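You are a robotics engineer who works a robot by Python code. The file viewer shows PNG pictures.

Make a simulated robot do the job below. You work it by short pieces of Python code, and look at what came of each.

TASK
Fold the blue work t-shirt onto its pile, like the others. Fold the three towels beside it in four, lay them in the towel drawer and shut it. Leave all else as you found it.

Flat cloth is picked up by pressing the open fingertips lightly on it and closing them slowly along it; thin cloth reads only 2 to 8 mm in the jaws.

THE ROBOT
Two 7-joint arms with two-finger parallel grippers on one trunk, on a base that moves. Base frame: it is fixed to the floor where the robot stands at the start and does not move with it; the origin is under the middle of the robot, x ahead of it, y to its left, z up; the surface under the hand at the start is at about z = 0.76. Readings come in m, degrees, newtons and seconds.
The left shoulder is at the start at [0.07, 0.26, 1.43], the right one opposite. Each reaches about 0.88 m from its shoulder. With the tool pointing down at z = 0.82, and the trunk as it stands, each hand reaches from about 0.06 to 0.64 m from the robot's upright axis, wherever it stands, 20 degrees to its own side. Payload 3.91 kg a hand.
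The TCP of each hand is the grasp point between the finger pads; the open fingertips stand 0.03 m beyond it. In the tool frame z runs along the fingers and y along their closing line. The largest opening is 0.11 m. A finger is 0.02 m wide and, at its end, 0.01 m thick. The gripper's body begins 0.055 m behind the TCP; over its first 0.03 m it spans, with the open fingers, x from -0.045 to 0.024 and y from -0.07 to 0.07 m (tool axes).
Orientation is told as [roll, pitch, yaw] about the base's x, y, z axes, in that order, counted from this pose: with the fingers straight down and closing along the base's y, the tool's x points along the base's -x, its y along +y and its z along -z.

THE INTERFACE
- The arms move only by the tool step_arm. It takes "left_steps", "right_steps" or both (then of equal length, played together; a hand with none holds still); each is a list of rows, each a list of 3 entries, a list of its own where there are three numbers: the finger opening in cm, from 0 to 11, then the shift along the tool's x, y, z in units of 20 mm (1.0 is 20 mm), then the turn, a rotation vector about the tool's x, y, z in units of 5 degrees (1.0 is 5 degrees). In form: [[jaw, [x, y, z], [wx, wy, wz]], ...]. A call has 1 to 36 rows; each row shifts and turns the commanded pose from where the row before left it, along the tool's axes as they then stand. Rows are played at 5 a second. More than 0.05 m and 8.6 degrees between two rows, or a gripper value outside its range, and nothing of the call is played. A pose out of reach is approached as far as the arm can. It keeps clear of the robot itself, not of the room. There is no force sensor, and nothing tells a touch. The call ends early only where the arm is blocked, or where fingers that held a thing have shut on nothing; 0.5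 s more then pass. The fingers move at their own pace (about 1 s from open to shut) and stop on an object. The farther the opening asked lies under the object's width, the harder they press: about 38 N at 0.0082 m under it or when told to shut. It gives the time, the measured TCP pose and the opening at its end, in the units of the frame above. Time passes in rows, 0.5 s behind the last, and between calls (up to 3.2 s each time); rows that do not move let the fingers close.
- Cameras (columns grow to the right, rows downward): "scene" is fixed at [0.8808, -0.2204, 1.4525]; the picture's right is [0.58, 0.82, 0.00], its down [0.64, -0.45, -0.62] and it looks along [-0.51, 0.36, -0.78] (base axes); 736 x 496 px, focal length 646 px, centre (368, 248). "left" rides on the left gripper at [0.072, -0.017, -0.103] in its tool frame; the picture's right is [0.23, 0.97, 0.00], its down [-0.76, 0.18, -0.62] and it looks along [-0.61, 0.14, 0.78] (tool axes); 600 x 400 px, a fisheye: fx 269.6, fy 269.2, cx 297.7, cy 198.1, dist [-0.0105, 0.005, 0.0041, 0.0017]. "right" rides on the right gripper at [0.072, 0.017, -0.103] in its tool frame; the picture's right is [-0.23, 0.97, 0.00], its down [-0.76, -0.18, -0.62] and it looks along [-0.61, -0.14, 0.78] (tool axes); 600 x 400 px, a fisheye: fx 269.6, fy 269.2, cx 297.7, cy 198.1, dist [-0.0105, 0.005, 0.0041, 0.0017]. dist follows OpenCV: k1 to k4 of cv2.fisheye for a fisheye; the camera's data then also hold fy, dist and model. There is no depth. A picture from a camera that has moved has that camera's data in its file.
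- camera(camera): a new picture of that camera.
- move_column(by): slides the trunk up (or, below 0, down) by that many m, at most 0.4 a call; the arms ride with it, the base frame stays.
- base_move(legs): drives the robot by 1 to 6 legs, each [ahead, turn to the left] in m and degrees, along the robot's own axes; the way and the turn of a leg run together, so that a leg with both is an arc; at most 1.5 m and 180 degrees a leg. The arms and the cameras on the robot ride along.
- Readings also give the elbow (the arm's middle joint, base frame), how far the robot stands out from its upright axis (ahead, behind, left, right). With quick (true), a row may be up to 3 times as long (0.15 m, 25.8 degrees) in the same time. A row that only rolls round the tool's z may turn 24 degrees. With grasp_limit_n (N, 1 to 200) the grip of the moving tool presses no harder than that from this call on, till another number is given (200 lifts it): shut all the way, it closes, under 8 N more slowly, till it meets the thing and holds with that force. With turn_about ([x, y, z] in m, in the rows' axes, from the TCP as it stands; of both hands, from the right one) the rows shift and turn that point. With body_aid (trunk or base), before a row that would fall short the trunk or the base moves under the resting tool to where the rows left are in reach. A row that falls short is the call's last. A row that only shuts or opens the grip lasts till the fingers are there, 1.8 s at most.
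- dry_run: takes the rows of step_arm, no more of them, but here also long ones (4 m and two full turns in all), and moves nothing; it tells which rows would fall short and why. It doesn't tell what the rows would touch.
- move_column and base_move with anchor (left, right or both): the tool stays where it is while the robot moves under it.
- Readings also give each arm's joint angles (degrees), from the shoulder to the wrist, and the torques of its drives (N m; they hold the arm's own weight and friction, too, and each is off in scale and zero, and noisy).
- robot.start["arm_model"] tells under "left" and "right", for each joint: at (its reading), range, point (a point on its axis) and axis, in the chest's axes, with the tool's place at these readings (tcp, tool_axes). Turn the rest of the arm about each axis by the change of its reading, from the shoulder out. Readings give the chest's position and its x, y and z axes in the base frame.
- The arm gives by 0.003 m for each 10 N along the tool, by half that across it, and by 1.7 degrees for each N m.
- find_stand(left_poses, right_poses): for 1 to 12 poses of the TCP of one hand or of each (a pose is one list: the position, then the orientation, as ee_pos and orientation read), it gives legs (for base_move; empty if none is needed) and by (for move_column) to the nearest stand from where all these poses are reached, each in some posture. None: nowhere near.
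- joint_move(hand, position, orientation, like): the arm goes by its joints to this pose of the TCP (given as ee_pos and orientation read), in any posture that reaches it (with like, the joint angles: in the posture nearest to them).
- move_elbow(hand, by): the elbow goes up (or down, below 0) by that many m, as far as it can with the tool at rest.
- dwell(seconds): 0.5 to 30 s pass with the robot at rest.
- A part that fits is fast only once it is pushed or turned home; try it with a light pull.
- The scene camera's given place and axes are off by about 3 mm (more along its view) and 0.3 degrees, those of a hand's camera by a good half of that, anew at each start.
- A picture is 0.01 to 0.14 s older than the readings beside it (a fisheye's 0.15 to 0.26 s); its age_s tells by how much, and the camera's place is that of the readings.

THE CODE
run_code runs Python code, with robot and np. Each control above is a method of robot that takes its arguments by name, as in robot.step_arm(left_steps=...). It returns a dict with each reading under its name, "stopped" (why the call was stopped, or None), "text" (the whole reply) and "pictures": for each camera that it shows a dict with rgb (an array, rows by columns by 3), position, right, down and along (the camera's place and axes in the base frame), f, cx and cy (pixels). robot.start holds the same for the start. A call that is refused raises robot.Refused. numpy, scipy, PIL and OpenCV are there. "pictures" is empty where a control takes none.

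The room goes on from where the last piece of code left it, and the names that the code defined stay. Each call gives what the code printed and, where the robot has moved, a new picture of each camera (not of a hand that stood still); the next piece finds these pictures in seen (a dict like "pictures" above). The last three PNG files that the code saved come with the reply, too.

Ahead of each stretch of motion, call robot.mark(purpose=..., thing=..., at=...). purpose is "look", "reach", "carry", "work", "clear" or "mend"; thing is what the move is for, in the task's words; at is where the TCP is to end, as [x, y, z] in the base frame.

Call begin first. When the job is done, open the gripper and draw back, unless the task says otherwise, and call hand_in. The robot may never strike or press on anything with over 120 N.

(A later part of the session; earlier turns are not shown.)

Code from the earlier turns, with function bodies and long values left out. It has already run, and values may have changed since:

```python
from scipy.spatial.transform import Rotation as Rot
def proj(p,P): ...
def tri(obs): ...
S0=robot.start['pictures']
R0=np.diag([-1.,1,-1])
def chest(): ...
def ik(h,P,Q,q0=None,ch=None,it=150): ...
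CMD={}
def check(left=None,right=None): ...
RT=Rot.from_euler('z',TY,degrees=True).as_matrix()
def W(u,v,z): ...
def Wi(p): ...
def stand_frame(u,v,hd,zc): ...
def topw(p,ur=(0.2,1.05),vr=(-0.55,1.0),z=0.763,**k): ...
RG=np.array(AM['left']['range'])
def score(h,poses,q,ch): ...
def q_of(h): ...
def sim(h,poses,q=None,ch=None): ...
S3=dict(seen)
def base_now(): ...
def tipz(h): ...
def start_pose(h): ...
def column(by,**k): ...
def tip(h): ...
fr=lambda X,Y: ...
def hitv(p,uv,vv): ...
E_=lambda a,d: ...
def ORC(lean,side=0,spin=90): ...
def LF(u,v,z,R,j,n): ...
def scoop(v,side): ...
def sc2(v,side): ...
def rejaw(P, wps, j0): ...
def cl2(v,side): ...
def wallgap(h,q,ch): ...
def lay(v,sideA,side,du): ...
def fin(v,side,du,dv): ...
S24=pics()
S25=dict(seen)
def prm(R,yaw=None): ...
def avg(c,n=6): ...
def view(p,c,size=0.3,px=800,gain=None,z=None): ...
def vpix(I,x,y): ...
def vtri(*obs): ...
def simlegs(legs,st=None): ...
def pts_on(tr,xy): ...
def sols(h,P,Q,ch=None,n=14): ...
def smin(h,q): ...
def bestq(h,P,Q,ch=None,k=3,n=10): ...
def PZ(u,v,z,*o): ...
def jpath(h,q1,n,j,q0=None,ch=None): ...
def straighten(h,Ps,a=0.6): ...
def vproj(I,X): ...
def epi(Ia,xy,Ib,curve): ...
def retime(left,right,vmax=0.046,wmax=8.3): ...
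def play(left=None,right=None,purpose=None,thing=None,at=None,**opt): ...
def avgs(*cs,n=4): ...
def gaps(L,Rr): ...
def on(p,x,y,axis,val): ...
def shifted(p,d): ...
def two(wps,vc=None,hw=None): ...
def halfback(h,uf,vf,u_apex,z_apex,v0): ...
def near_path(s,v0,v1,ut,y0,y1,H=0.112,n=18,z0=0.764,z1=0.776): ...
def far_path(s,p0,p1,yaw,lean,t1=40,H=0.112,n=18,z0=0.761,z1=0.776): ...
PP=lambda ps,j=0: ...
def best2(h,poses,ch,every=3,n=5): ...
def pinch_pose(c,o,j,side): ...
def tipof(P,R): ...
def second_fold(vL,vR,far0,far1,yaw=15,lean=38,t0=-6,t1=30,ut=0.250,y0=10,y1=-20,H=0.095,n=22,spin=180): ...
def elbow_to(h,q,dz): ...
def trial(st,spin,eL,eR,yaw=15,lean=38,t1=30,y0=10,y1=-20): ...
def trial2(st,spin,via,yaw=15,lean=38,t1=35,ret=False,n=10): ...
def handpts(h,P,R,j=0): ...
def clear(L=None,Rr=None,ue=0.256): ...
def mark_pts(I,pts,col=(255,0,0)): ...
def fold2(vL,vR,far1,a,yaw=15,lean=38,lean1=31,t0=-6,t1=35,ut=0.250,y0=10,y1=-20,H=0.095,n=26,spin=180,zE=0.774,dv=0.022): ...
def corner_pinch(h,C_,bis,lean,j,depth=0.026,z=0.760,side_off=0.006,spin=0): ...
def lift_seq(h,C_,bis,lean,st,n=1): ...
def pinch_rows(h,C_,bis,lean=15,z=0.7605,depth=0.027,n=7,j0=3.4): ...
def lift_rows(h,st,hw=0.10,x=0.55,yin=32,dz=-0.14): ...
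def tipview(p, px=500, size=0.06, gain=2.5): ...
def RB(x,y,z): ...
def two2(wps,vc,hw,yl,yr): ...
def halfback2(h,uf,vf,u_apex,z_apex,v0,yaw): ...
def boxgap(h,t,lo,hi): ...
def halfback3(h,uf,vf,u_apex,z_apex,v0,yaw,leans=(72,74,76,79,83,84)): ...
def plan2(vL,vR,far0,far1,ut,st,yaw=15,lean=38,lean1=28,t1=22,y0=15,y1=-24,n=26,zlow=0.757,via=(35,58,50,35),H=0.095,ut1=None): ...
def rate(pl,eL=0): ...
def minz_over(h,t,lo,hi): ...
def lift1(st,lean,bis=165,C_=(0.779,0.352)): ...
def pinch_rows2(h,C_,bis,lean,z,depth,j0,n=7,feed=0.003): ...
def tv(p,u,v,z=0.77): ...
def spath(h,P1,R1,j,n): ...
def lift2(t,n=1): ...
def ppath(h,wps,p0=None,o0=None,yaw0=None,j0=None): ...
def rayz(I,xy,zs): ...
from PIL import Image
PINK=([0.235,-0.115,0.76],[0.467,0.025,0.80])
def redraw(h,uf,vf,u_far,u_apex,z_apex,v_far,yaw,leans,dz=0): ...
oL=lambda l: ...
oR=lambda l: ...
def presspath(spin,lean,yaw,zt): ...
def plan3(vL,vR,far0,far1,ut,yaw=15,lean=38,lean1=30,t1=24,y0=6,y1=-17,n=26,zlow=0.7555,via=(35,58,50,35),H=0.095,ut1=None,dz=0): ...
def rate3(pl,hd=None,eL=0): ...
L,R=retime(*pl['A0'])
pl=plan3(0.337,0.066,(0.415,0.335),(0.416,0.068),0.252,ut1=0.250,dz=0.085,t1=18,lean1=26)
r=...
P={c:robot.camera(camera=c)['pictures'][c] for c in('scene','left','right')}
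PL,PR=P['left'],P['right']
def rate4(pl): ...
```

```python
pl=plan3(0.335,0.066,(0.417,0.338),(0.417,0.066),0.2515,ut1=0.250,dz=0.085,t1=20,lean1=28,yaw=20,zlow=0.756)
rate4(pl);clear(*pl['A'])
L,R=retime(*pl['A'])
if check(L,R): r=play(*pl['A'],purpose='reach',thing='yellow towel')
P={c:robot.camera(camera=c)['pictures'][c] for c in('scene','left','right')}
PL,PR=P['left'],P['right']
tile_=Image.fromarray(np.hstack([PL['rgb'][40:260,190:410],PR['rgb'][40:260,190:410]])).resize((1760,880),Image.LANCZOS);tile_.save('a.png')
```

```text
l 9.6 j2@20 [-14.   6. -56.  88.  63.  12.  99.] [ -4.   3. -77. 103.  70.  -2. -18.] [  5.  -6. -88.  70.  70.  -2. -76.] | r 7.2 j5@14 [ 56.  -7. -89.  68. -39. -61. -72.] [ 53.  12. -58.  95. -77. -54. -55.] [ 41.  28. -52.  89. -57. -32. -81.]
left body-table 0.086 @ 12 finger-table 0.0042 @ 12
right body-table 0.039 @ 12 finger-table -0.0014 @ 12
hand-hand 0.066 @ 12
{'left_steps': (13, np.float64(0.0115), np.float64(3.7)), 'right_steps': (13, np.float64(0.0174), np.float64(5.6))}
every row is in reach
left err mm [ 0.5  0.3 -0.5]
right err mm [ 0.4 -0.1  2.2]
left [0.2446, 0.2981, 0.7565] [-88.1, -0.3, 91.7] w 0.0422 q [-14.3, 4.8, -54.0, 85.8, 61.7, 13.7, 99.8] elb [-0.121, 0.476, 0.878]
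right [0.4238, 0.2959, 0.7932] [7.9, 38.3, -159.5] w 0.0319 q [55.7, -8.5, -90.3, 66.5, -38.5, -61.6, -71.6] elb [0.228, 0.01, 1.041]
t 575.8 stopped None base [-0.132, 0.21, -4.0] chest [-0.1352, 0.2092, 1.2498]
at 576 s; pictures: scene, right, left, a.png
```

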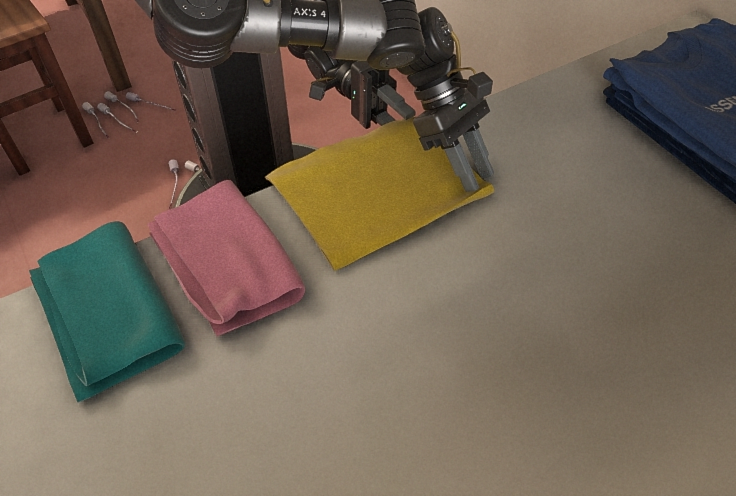

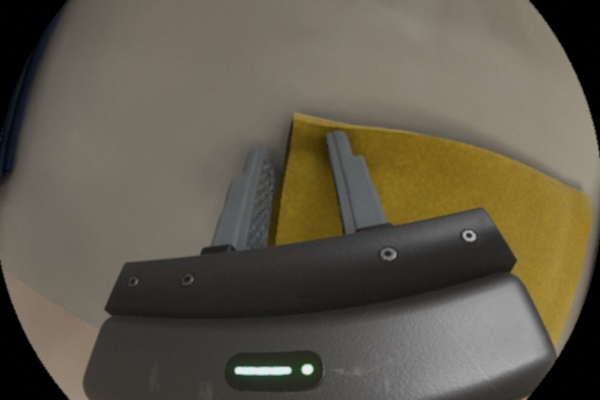

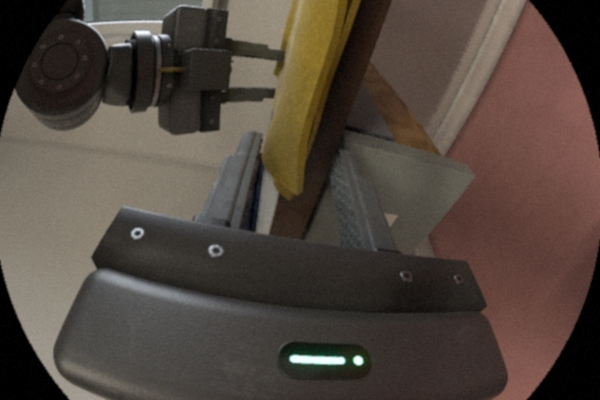

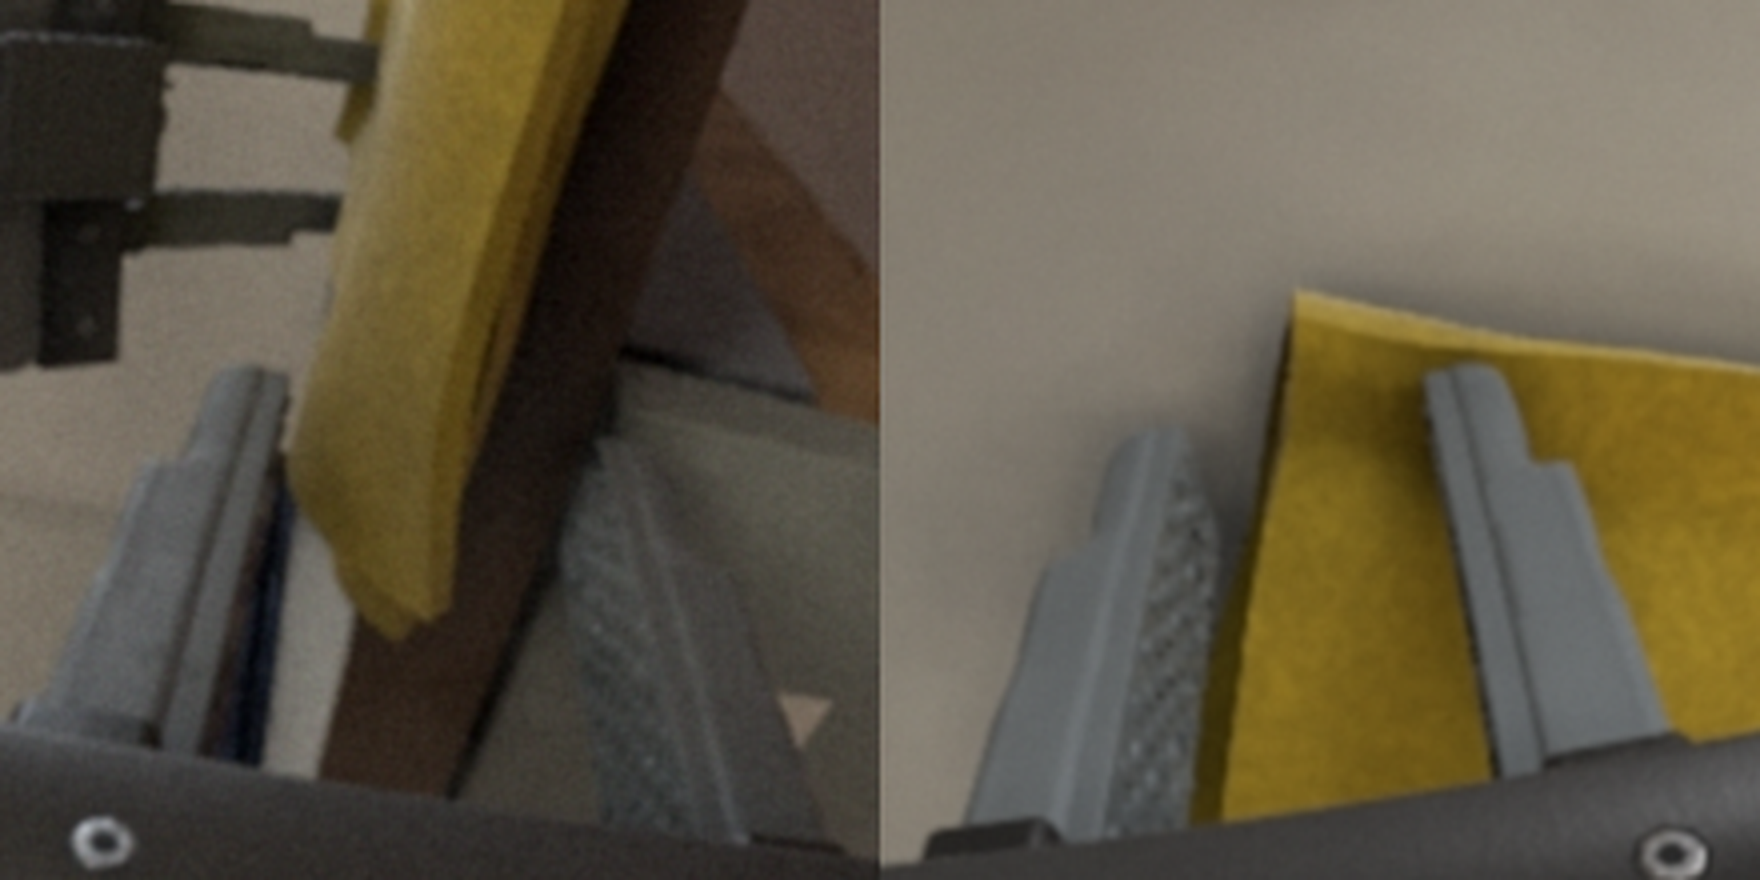

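```python
r=play(*pl['cl'],purpose='reach',thing='yellow towel')
print(r['left_gripper_width'],r['right_gripper_width'])
P={c:robot.camera(camera=c)['pictures'][c] for c in('scene','left','right')}
PL,PR=P['left'],P['right']
Image.fromarray(np.hstack([PL['rgb'][40:260,190:410],PR['rgb'][40:260,190:410]])).resize((1760,880),Image.LANCZOS).save('a.png')
```

```text
left err mm [ 0.2  1.  -0.7]
right err mm [-1.   1.1  2.7]
left [0.2443, 0.2988, 0.7653] [-87.9, 0.1, 91.6] w 0.0061 q [-14.0, 5.7, -55.4, 88.1, 62.7, 12.1, 99.0] elb [-0.1199, 0.482, 0.878]
right [0.4255, 0.2861, 0.7949] [7.6, 38.2, -159.7] w 0.0057 q [55.8, -6.9, -89.7, 68.3, -39.2, -61.6, -71.2] elb [0.2289, -0.001, 1.041]
t 577.3 stopped None base [-0.132, 0.21, -4.0] chest [-0.1352, 0.2097, 1.2504]
0.0061 0.0057
at 577 s; pictures: scene, right, left, a.png
```

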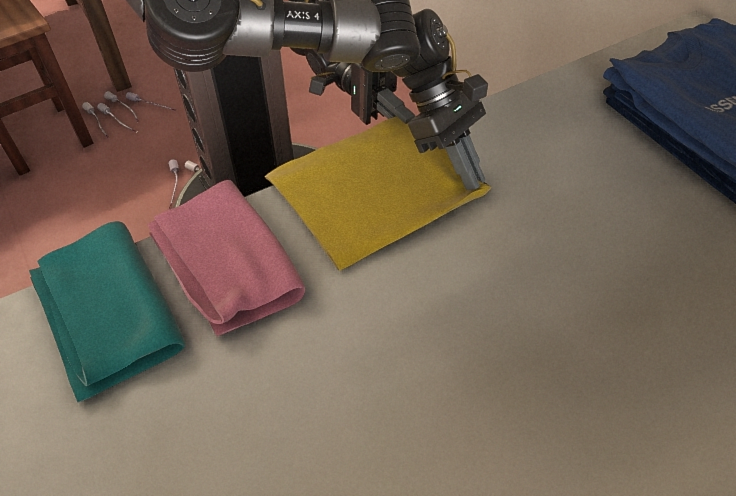

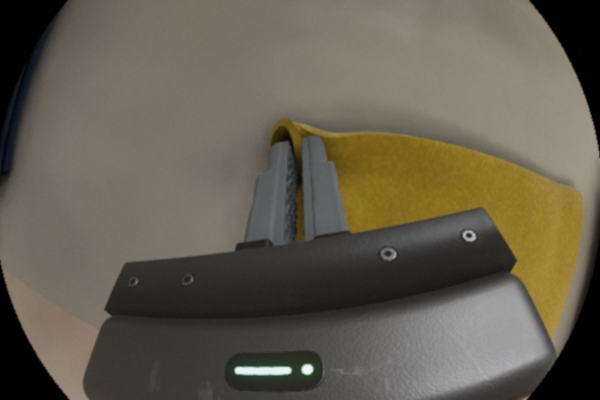

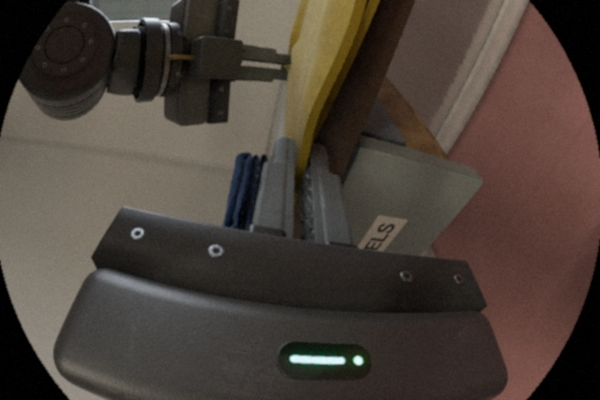

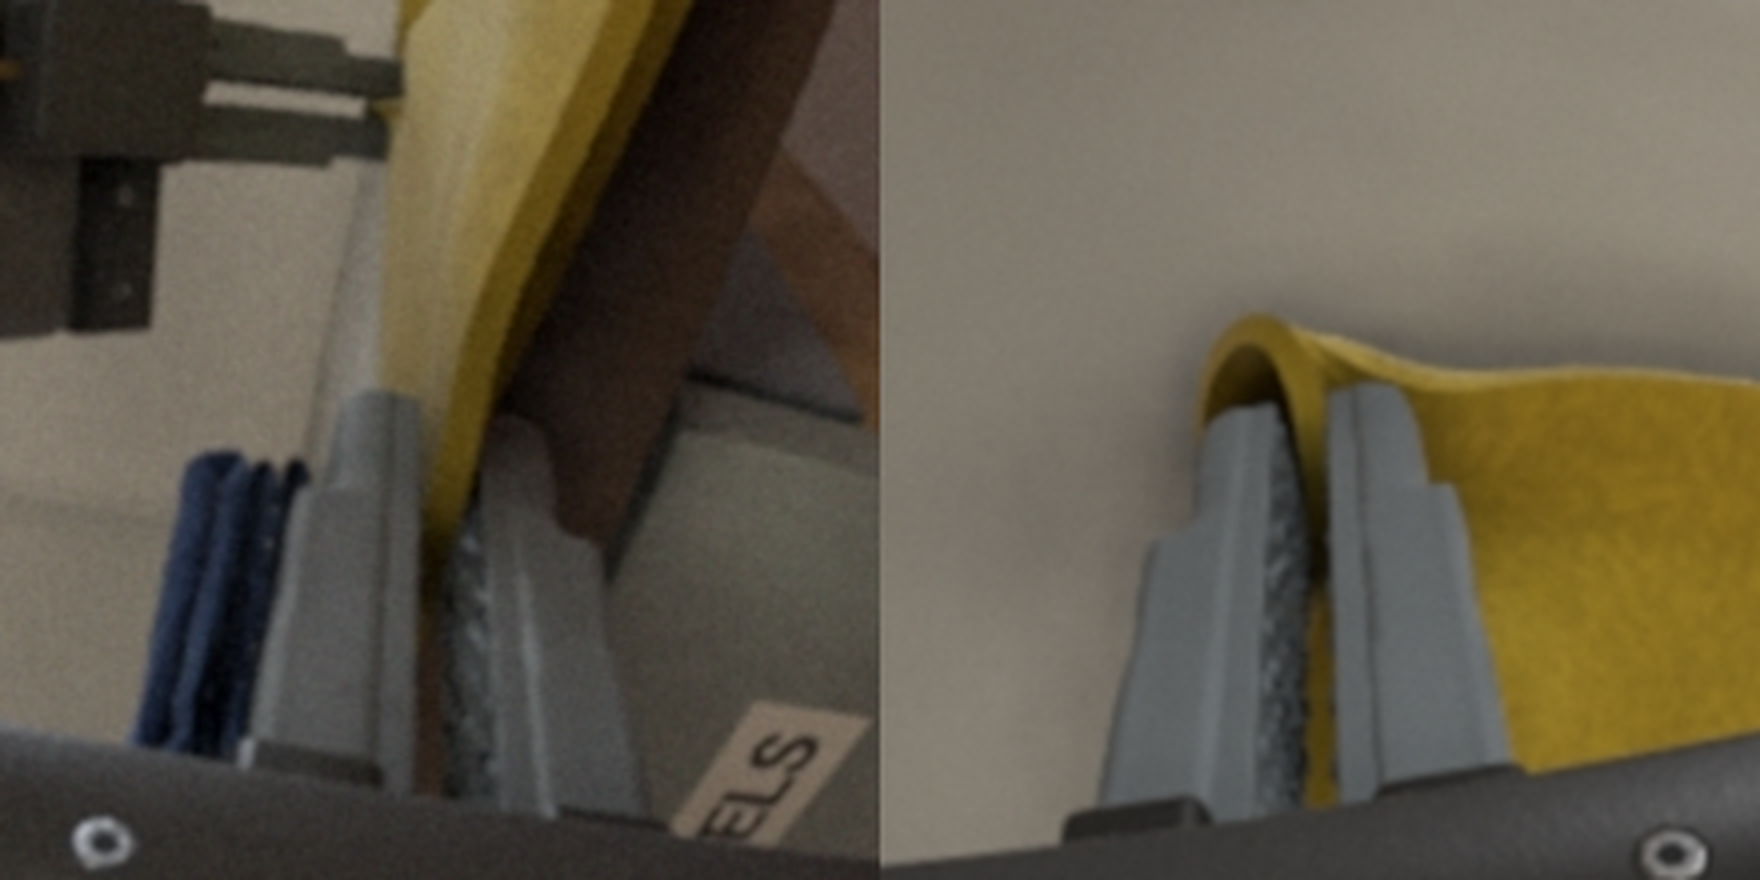

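```python
L,R=retime(*pl['f'])
if check(L,R): r=play(*pl['f'],purpose='work',thing='yellow towel')
print(r['left_gripper_width'],r['right_gripper_width'])
P={c:robot.camera(camera=c)['pictures'][c] for c in('scene','left','right')}
PL,PR=P['left'],P['right']
Image.fromarray(np.hstack([PL['rgb'][20:260,180:420],PR['rgb'][20:260,180:420]])).resize((1760,880),Image.LANCZOS).save('a.png')
topw(P['scene'],ur=(0.15,0.55),vr=(-0.1,0.4),res=0.0005,grid=0.05,z=0.772).save('c.png')
```

```text
{'left_steps': (26, np.float64(0.0127), np.float64(8.2)), 'right_steps': (26, np.float64(0.0129), np.float64(1.3))}
every row is in reach
left err mm [ 1.8 -0.1 -0.9]
right err mm [-0.7 -0.8  0.6]
left [0.2291, 0.0732, 0.7861] [88.2, 0.1, -111.2] w 0.0046 q [4.1, -6.5, -86.6, 69.6, 68.8, -0.4, -76.0] elb [-0.023, 0.388, 0.8791]
right [0.4186, 0.0454, 0.8069] [-22.1, 26.5, -174.5] w 0.0042 q [46.0, 30.7, -62.1, 90.2, -52.1, -29.0, -76.3] elb [0.159, -0.242, 1.025]
t 583.0 stopped None base [-0.132, 0.21, -4.0] chest [-0.1344, 0.2093, 1.2501]
0.0046 0.0042
at 583 s; pictures: scene, right, left, a.png, c.png
```

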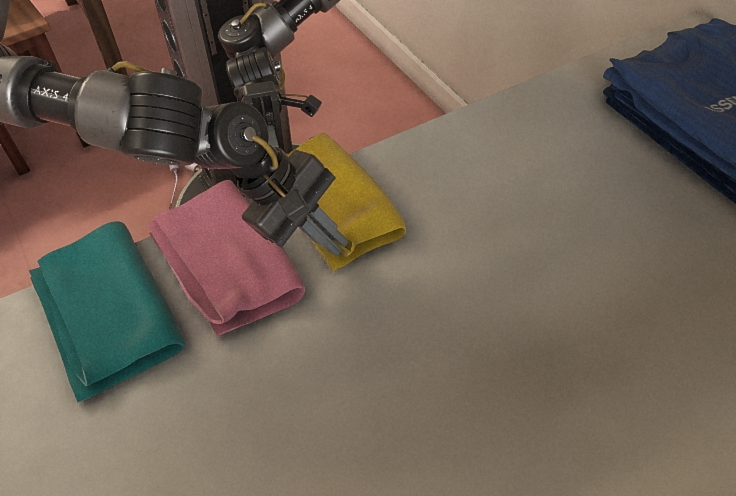

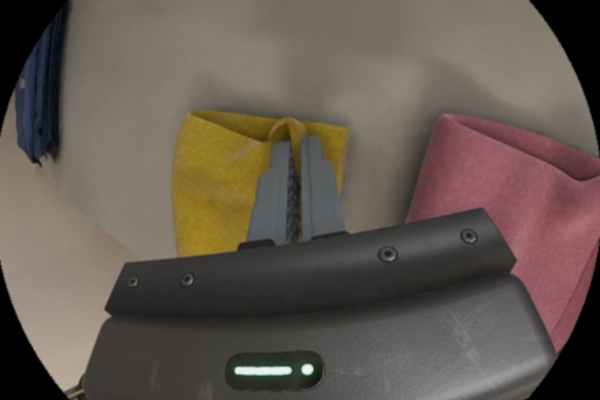

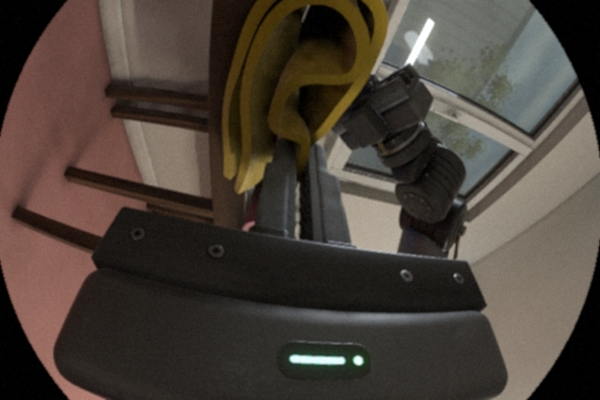

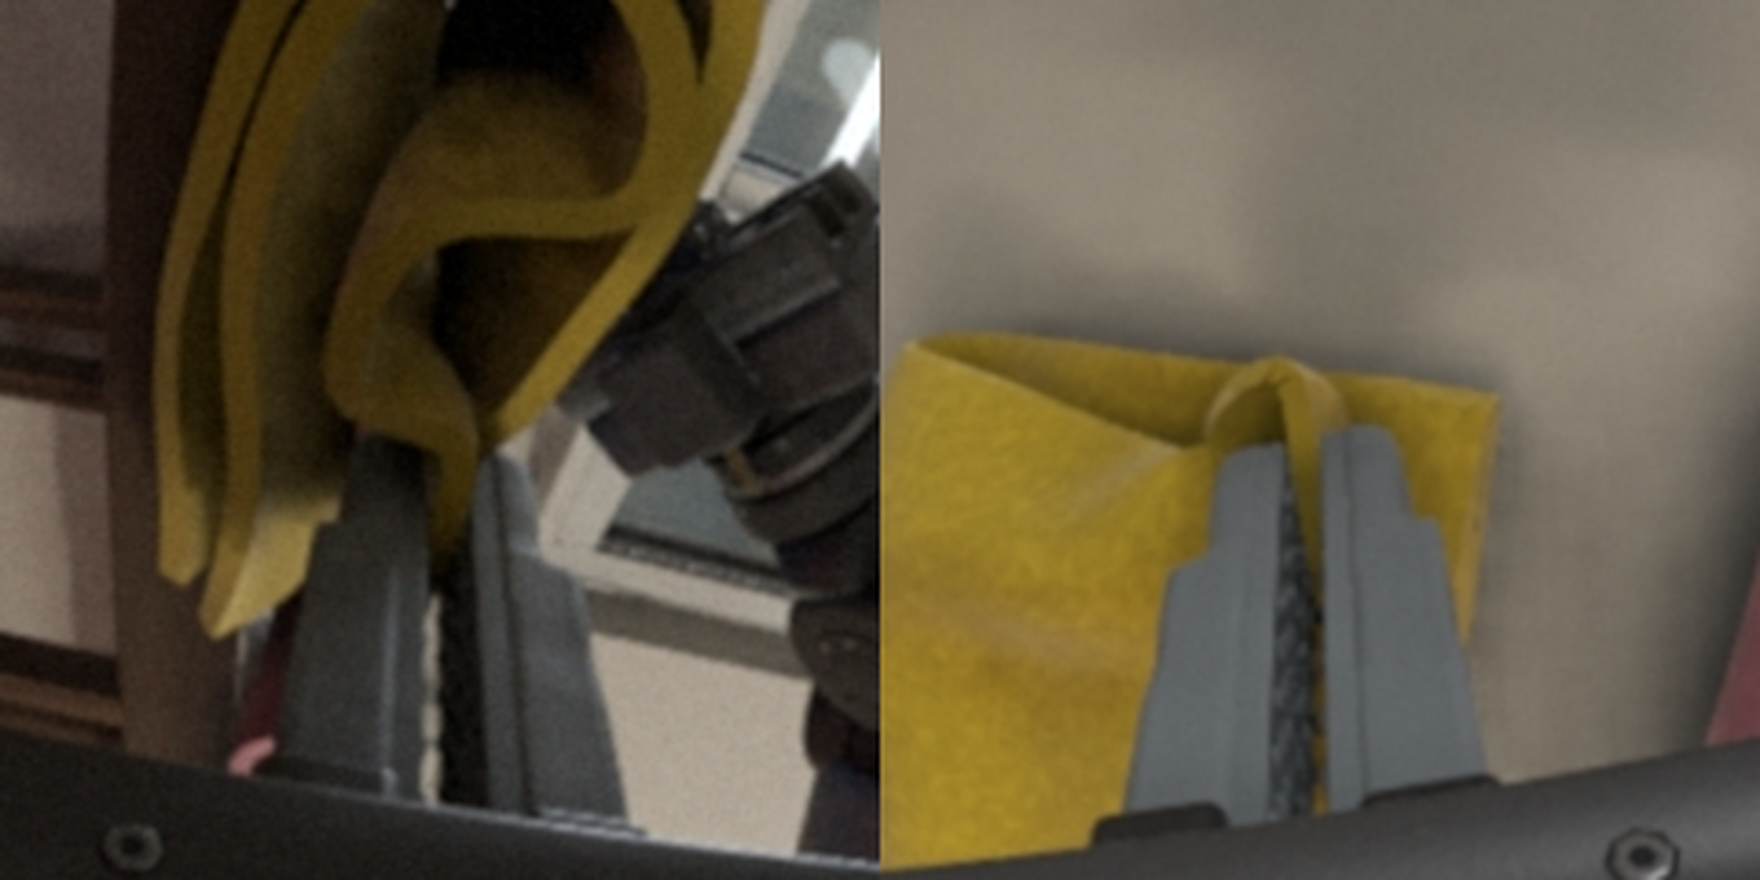

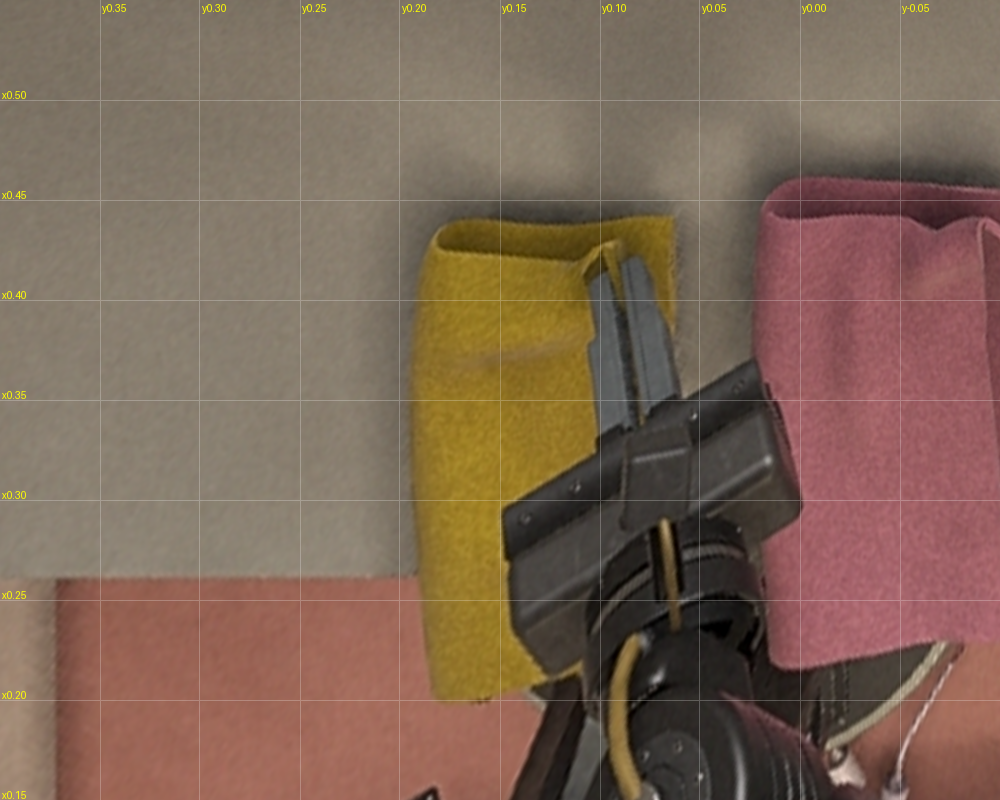

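```python
eL=tipof(*CMD['left']);print(eL)
relL=ppath('left',[(eL[0],eL[1],eL[2]+0.006,(-17,87,0,-90),2.2,3),(eL[0]-0.002,eL[1]-0.016,eL[2]+0.006,(-17,86,0,-90),2.2,4),(eL[0]-0.02,eL[1]-0.024,eL[2]+0.007,(-18,84,0,-90),2.2,3),(eL[0]-0.06,eL[1]-0.008,eL[2]+0.012,(-21,82,0,-90),2.2,4)])
relR=pl['rel'][1]
sim('left',relL);print(boxgap('left',relL,*PINK));clear(relL,relR)
L,R=retime(relL,relR)
if check(L,R): r=play(relL,relR,purpose='clear',thing='yellow towel')
P={c:robot.camera(camera=c)['pictures'][c] for c in('scene','left','right')}
PL,PR=P['left'],P['right']
Image.fromarray(PL['rgb'][0:260,140:430]).resize((1160,1040),Image.LANCZOS).save('a.png')
```

```text
[0.25  0.081 0.786]
left margin 7.5 j2 at 7 / 14 end [  0.3  -2.9 -91.9  83.8  70.3  -7.3 -86.7] elbow [-0.049  0.414  0.874] min elbow z 0.874
(np.float64(0.024), 9)
left body-table 0.082 @ 0 finger-table 0.0088 @ 0
right body-table 0.048 @ 0 finger-table 0.0108 @ 0
hand-hand 0.093 @ 2
{'left_steps': (14, np.float64(0.0138), np.float64(1.0)), 'right_steps': (14, np.float64(0.0198), np.float64(0.0))}
left hand would fall short: row 6, 7, 8 (row 6: the arm would meet the robot's body; short by 0.005 m and 0.0 degrees; another posture of the arm reaches the last pose; with body_aid the robot looks for a place from which the rows are in reach)
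at 583 s; pictures: scene, a.png
```

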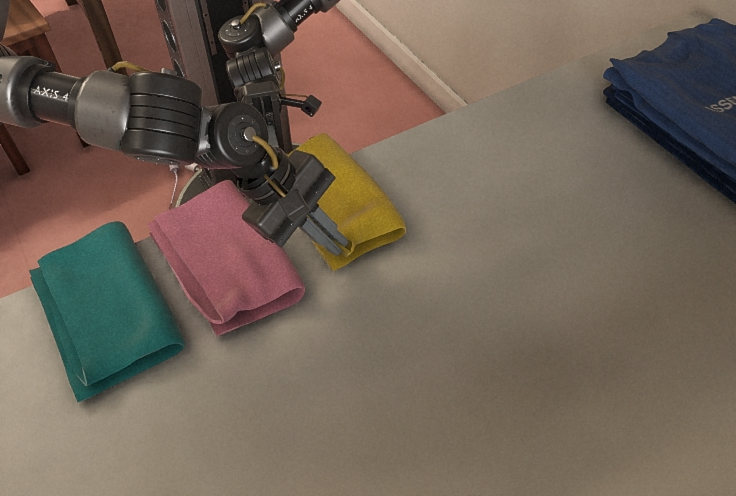

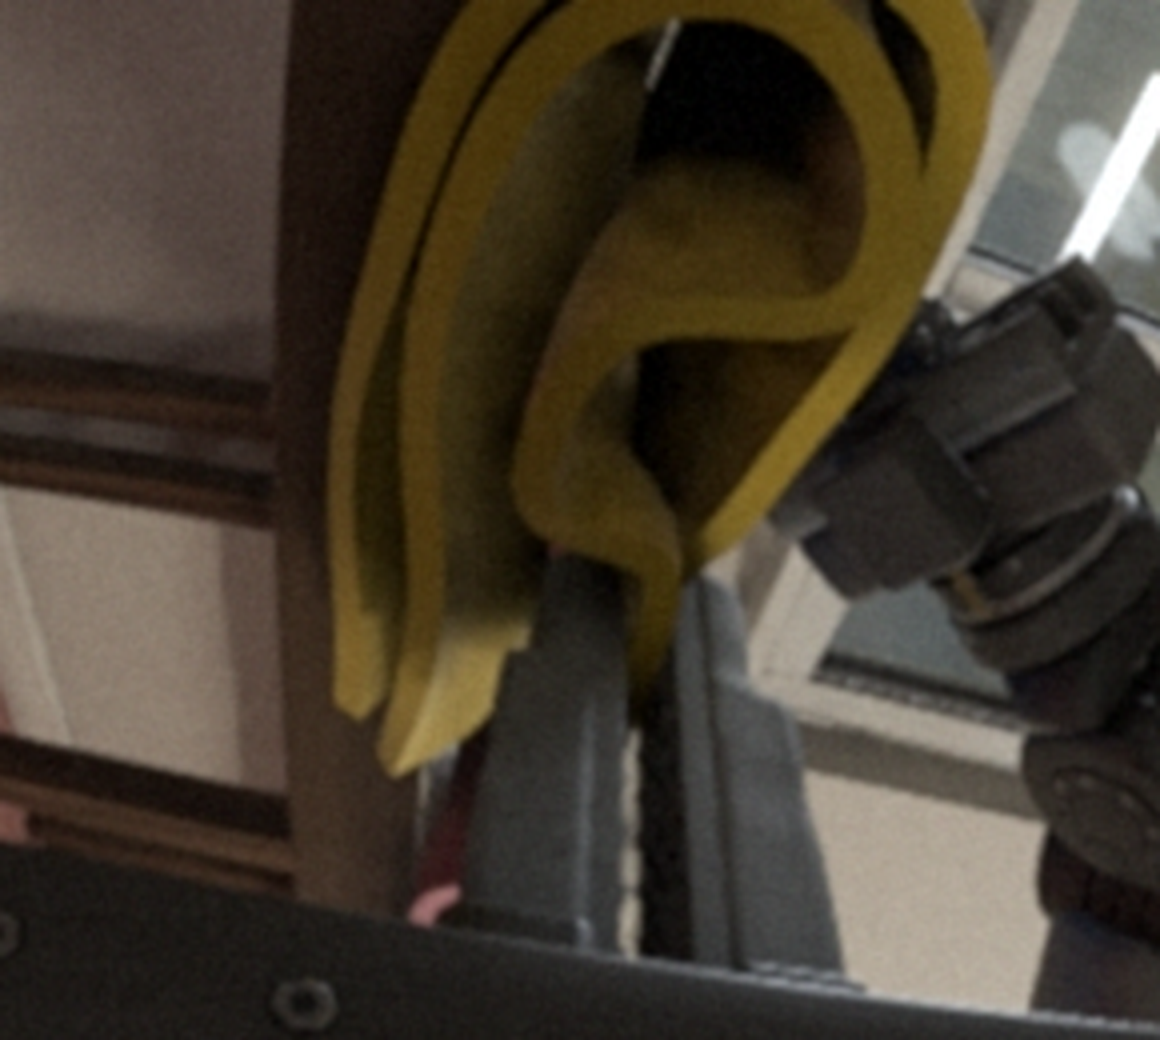

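```python
relL=ppath('left',[(eL[0],eL[1],eL[2]+0.006,(-18,87,0,-90),2.2,3),(eL[0]-0.002,eL[1]-0.016,eL[2]+0.006,(-22.5,86,0,-90),2.2,4),(eL[0]-0.02,eL[1]-0.024,eL[2]+0.007,(-26,84,0,-90),2.2,3),(eL[0]-0.06,eL[1]-0.002,eL[2]+0.012,(-28,82,0,-90),2.2,4)])
sim('left',relL);print(boxgap('left',relL,*PINK));clear(relL,relR)
L,R=retime(relL,relR)
if check(L,R): r=play(relL,relR,purpose='clear',thing='yellow towel')
P={c:robot.camera(camera=c)['pictures'][c] for c in('scene','left','right')}
PL,PR=P['left'],P['right']
Image.fromarray(PL['rgb'][0:260,140:430]).resize((1160,1040),Image.LANCZOS).save('a.png')
```

```text
left margin 10.0 j2 at 0 / 14 end [  3.5   3.  -93.7  89.8  64.7  -9.6 -85.4] elbow [-0.026  0.451  0.871] min elbow z 0.871
(np.float64(0.024), 8)
left body-table 0.079 @ 6 finger-table 0.0087 @ 0
right body-table 0.048 @ 0 finger-table 0.0108 @ 0
hand-hand 0.093 @ 2
{'left_steps': (14, np.float64(0.015), np.float64(1.5)), 'right_steps': (14, np.float64(0.0198), np.float64(0.0))}
every row is in reach
left err mm [-0.1 -0.1  0. ]
right err mm [-0.4 -0.3 -0.1]
left [0.17, 0.0806, 0.8022] [82.0, -0.1, -122.1] w 0.0217 q [3.6, 2.9, -93.9, 89.7, 65.0, -9.6, -85.4] elb [-0.026, 0.451, 0.871]
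right [0.4113, 0.0114, 0.8962] [-22.1, 26.5, -174.5] w 0.0179 q [53.3, 37.0, -58.3, 102.1, -65.8, -26.1, -61.9] elb [0.167, -0.28, 1.073]
t 586.3 stopped None base [-0.132, 0.21, -4.0] chest [-0.1342, 0.2092, 1.2498]
at 586 s; pictures: scene, right, left, a.png
```

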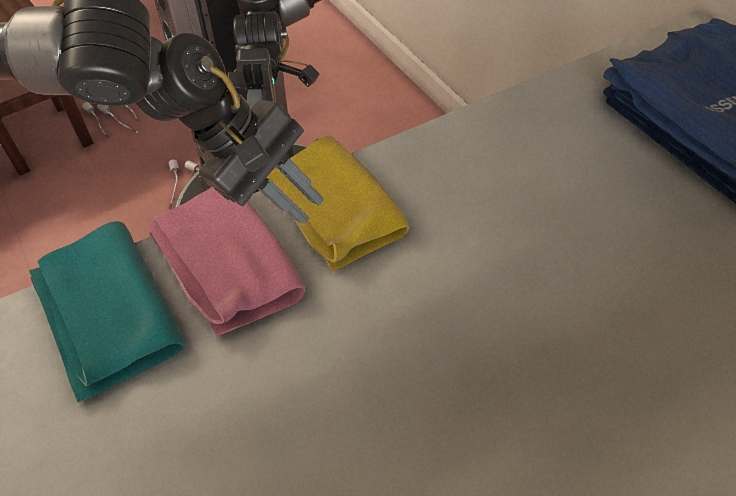

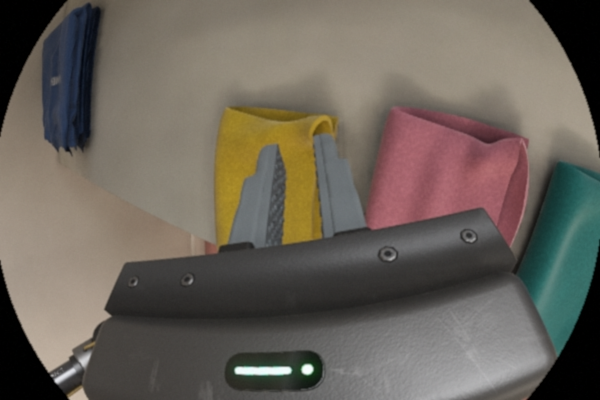

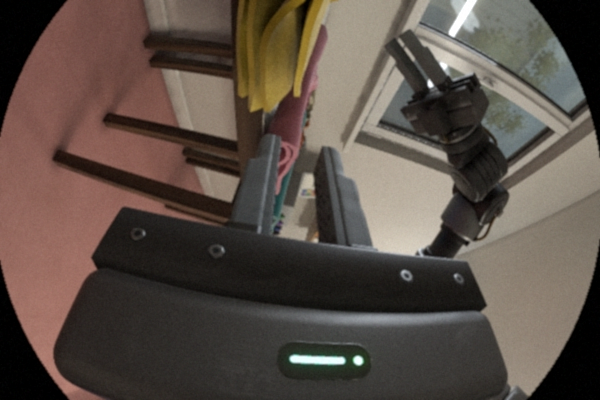

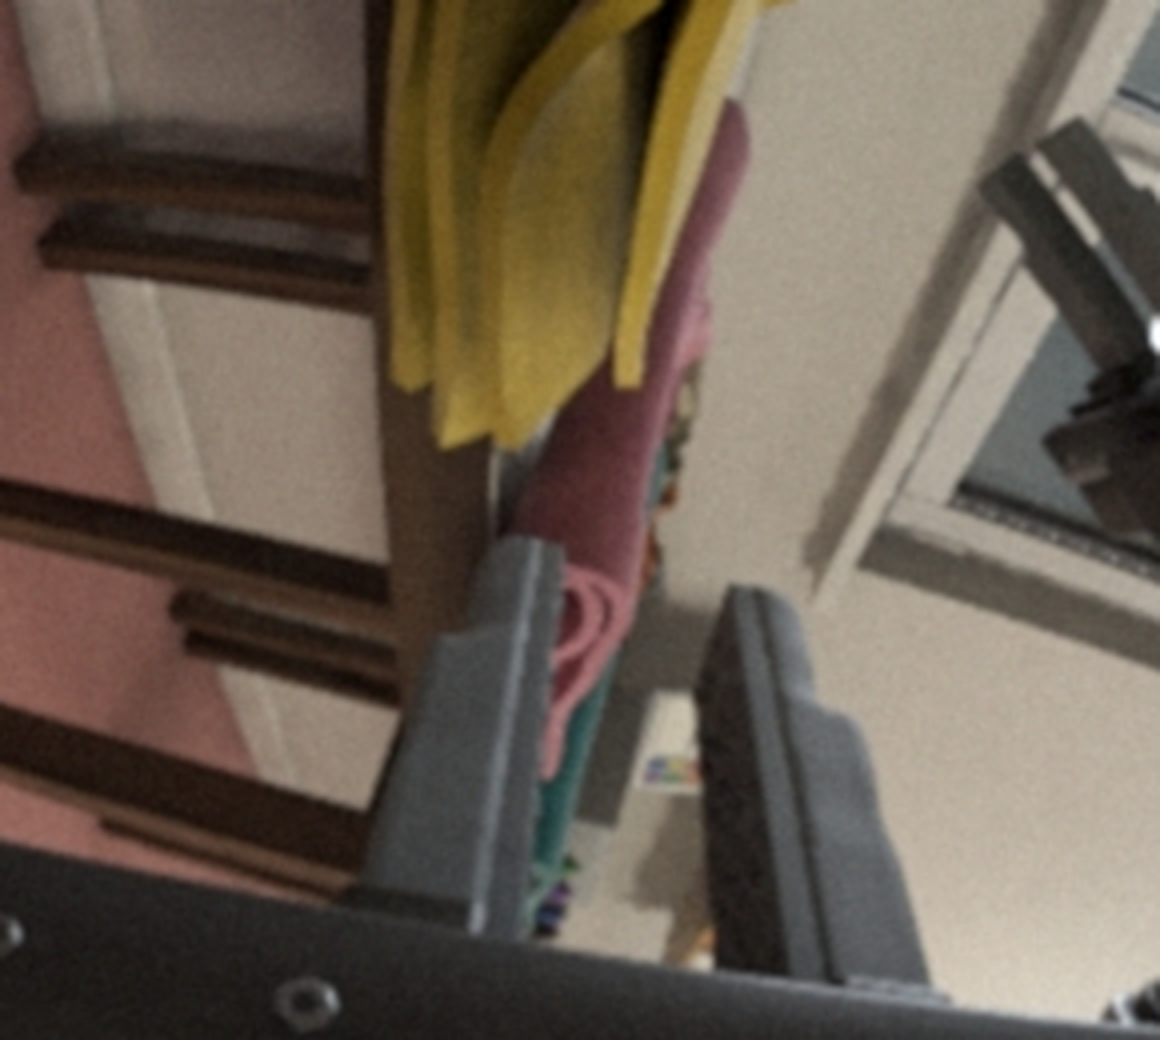

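```python
SY=P
ks=[k for k,v in globals().items() if isinstance(v,dict) and any(isinstance(x,dict) and 'rgb' in x for x in v.values())]
print(ks)
ims=[]
for k in ks:
    for c in('left','right'):
        if c in globals()[k]:
            p_=globals()[k][c];x,y,ok=proj(p_,W(0.22,0.57,0.665))
            if ok and 20<x<580 and 0<y<230: ims.append((k,c,Wi(np.array(p_['position'])).round(2),round(x),round(y)))
for i in ims:print(i)
```

```text
['seen', 'S0', 'S1', 'S2', 'P', 'S3', 'S4', 'S5', 'S6', 'S7', 'S8', 'S9', 'S10', 'S11', 'S12', 'S13', 'S14', 'S15', 'S16', 'S17', 'S18', 'S19', 'S20', 'S21', 'S22', 'S23', 'S24', 'S25', 'S26', 'S27', 'A27', 'P0', 'S30', 'S31', 'S32', 'S33', 'S34', 'S35', 'S36', 'S37', 'S38', 'S39', 'S40', 'S41', 'S42', 'S43', 'S44', 'S45', 'S46', 'S47', 'S48', 'S49', 'S50', 'S51', 'S52', 'S53', 'S54', 'S55', 'S56', 'S57', 'S', 'S58', 'S59', 'S59b', 'S60', 'S61', 'S62', 'S63', 'S64', 'S65', 'S66', 'S67', 'S68', 'S69', 'S70', 'S71', 'S72', 'S73', 'S74', 'S75', 'S76', 'SY']
('seen', 'right', array([ 0.44, -0.01,  1.01]), 138, 196)
('S0', 'left', array([0.36, 0.26, 1.01]), 528, 34)
('P', 'right', array([ 0.44, -0.01,  1.01]), 138, 196)
('S3', 'right', array([ 0.24, -0.05,  0.98]), 459, 176)
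('S24', 'right', array([0.18, 0.49, 0.9 ]), 576, 62)
('S25', 'right', array([0.15, 0.41, 0.9 ]), 546, 151)
('S49', 'right', array([ 0.45, -0.33,  0.89]), 140, 196)
('S50', 'right', array([ 0.43, -0.38,  0.98]), 136, 202)
('S53', 'right', array([0.56, 0.21, 0.93]), 507, 164)
('S54', 'right', array([0.55, 0.21, 0.87]), 515, 187)
('S66', 'right', array([ 0.46, -0.16,  0.91]), 113, 220)
('S67', 'right', array([ 0.45, -0.19,  1.  ]), 133, 208)
('S70', 'right', array([0.71, 0.23, 0.99]), 552, 95)
('SY', 'right', array([ 0.44, -0.01,  1.01]), 138, 196)
at 586 s; pictures: none, as the robot has not moved
```

```python
Image.fromarray(np.vstack([np.hstack([S24['right']['rgb'],S25['right']['rgb']]),np.hstack([S3['right']['rgb'],S24['left']['rgb'] if 'left' in S24 else S0['left']['rgb']])])).resize((1800,1200),Image.LANCZOS).save('a.png')
```

```text
at 586 s; pictures: a.png
```

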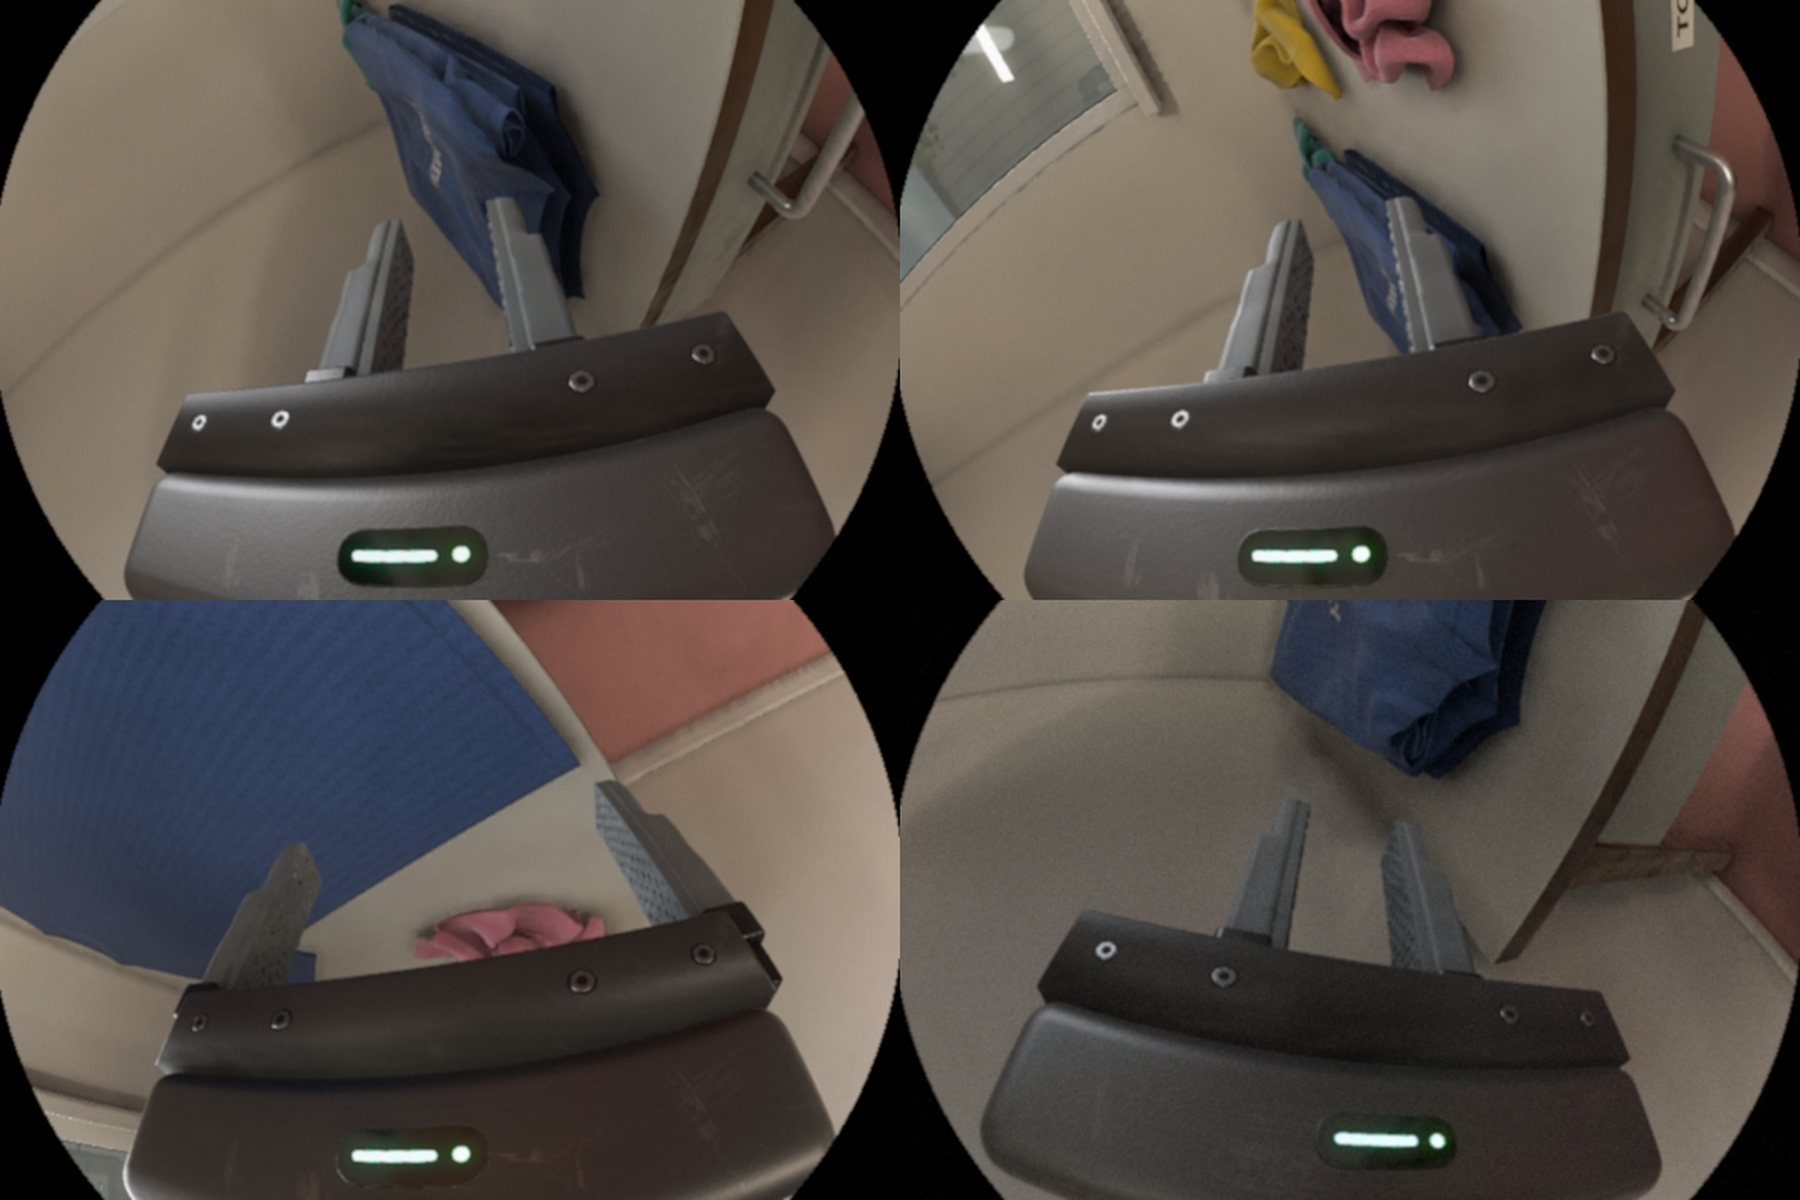

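```python
a,b=S24['right'],S25['right']
for nm,pa,pb in (('post base L',(755/1.5,180/1.5),((1648-900)/1.5,302/1.5)),('corner L',(797/1.5,210/1.5),((1678-900)/1.5,322/1.5))):
    X,res=tri([(a,*pa),(b,*pb)]);print(nm,Wi(X).round(3),np.round(res,4))
for u in(0.256,0.26,0.265):
    print(u,'baseL',on(a,755/1.5,180/1.5,0,u),on(b,748/1.5,302/1.5,0,u),'baseR',on(b,779/1.5,143/1.5,0,u))
# reconstruct the left camera at the earlier pose
def fakecam(h,P_,R_):
    ref=SY[h];Pc,Rc=start_pose(h);q=dict(ref)
    M=R_@Rc.T
    q['position']=P_+M@(np.array(ref['position'])-Pc)
    for k in('right','down','along'):q[k]=M@np.array(ref[k])
    return q
fc=fakecam('left',*PZ(0.1854,0.3106,0.7653,2,86,0,75))
print(Wi(fc['position']).round(3))
for nm,(x,y) in dict(top=(337,106),topback=(337,99),bot=(450,109),botback=(448,103)).items():print(nm,on(fc,x,y,0,0.258),on(fc,x,y,0,0.276))
for nm,(x,y) in dict(side_front_bot=(420,100),side_front_top=(379,97),side_back_bot=(353,51),side_back_top=(338,53)).items():print(nm,[on(fc,x,y,1,v) for v in(0.315,0.33,0.345)])
```

```text
post base L [0.256 0.662 0.676] [0.0007 0.0007]
corner L [0.221 0.653 0.681] [0.0007 0.0007]
0.256 baseL [0.256 0.661 0.678] [0.256 0.664 0.675] baseR [0.256 0.522 0.676]
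0.26 baseL [0.26  0.67  0.666] [0.26  0.674 0.666] baseR [0.26  0.526 0.668]
0.265 baseL [0.265 0.681 0.652] [0.265 0.685 0.655] baseR [0.265 0.532 0.657]
[0.055 0.231 0.772]
top [0.258 0.309 0.728] [0.276 0.316 0.724]
topback [0.258 0.303 0.728] [0.276 0.31  0.724]
bot [0.258 0.309 0.62 ] [0.276 0.316 0.606]
botback [0.258 0.303 0.623] [0.276 0.31  0.61 ]
side_front_bot [array([0.294, 0.315, 0.633]), array([0.337, 0.33 , 0.608]), array([0.379, 0.345, 0.583])]
side_front_top [array([0.298, 0.315, 0.677]), array([0.341, 0.33 , 0.661]), array([0.384, 0.345, 0.644])]
side_back_bot [array([0.581, 0.315, 0.629]), array([0.675, 0.33 , 0.604]), array([0.769, 0.345, 0.578])]
side_back_top [array([0.552, 0.315, 0.665]), array([0.641, 0.33 , 0.646]), array([0.73 , 0.345, 0.627])]
at 586 s; pictures: none, as the robot has not moved
```

```python
E=lambda a,d:Rot.from_euler(a,d,degrees=True).as_matrix()
def ORH(lean,a,spin=-90): return RT@E('y',-lean)@E('x',a)@E('z',spin)@R0
print(RT.T@ORH(60,20))
print(RG)
```

```text
[[-0.2962  0.5     0.8138]
 [ 0.9397  0.      0.342 ]
 [ 0.171   0.866  -0.4698]]
[[ -66.  170.]
 [ -23.  147.]
 [-147.  147.]
 [   2.  144.]
 [ -84.   84.]
 [-115.  115.]
 [-172.  172.]]
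at 586 s; pictures: none, as the robot has not moved
```

```python
import time
t0=time.time()
b=base_now()
def pullposes(lean,a,us,v=0.594,z=0.676,dep=0.02):
    R_=ORH(lean,a);return [(W(u,v,z)+(dep-0.03)*R_[:,2],R_,0) for u in us]
us=np.linspace(0.22,-0.16,10)
qn=np.array([10,15,-55,85,45,0,-70.])
for zc in(1.25,1.15):
  for hd in(0,15,30,45):
    ch=stand_frame(b[0],b[1],hd,zc)
    row=[]
    for lean,a in((50,0),(65,0),(50,20),(65,20),(75,30)):
        ps=pullposes(lean,a,us);q0=ik('left',*ps[0][:2],q0=qn,ch=ch)[0]
        m,k,i,o=score('left',ps,q0,ch);wg=min(wallgap('left',x[0],ch) for x in o)
        row.append(f'({lean},{a}) {m:.0f} {k}@{i} wg{wg:.2f}')
    print(zc,hd,' | '.join(row))
print(time.time()-t0)
```

```text
1.25 0 (50,0) 13 j1@9 wg0.17 | (65,0) 9 j5@9 wg0.20 | (50,20) 7 j5@9 wg0.24 | (65,20) 2 j5@9 wg0.27 | (75,30) 1 j5@7 wg0.34
1.25 15 (50,0) 24 j1@9 wg0.18 | (65,0) 23 j5@9 wg0.22 | (50,20) 16 j5@9 wg0.26 | (65,20) 12 j5@9 wg0.29 | (75,30) 4 j5@9 wg0.35
1.25 30 (50,0) 38 j4@7 wg0.22 | (65,0) 38 j1@9 wg0.24 | (50,20) 29 j5@9 wg0.29 | (65,20) 25 j5@9 wg0.31 | (75,30) 16 j5@9 wg0.36
1.25 45 (50,0) 33 j2@0 wg0.27 | (65,0) 33 j2@0 wg0.29 | (50,20) 24 j2@0 wg0.33 | (65,20) 24 j2@0 wg0.35 | (75,30) 15 j2@0 wg0.36
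1.15 0 (50,0) 4 j1@9 wg0.12 | (65,0) 2 j5@9 wg0.15 | (50,20) 1 j5@9 wg0.22 | (65,20) 1 j5@7 wg0.23 | (75,30) 1 j5@4 wg0.29
1.15 15 (50,0) 15 j1@9 wg0.14 | (65,0) 15 j5@9 wg0.17 | (50,20) 9 j5@9 wg0.23 | (65,20) 6 j5@9 wg0.25 | (75,30) 1 j5@9 wg0.30
1.15 30 (50,0) 18 j4@7 wg0.18 | (65,0) 27 j4@6 wg0.20 | (50,20) 16 j4@7 wg0.25 | (65,20) 19 j5@9 wg0.27 | (75,30) 11 j5@9 wg0.33
1.15 45 (50,0) 20 j4@8 wg0.25 | (65,0) 28 j4@7 wg0.26 | (50,20) 17 j4@8 wg0.31 | (65,20) 26 j4@8 wg0.32 | (75,30) 23 j2@0 wg0.36
1.4361302852630615
at 586 s; pictures: none, as the robot has not moved
```

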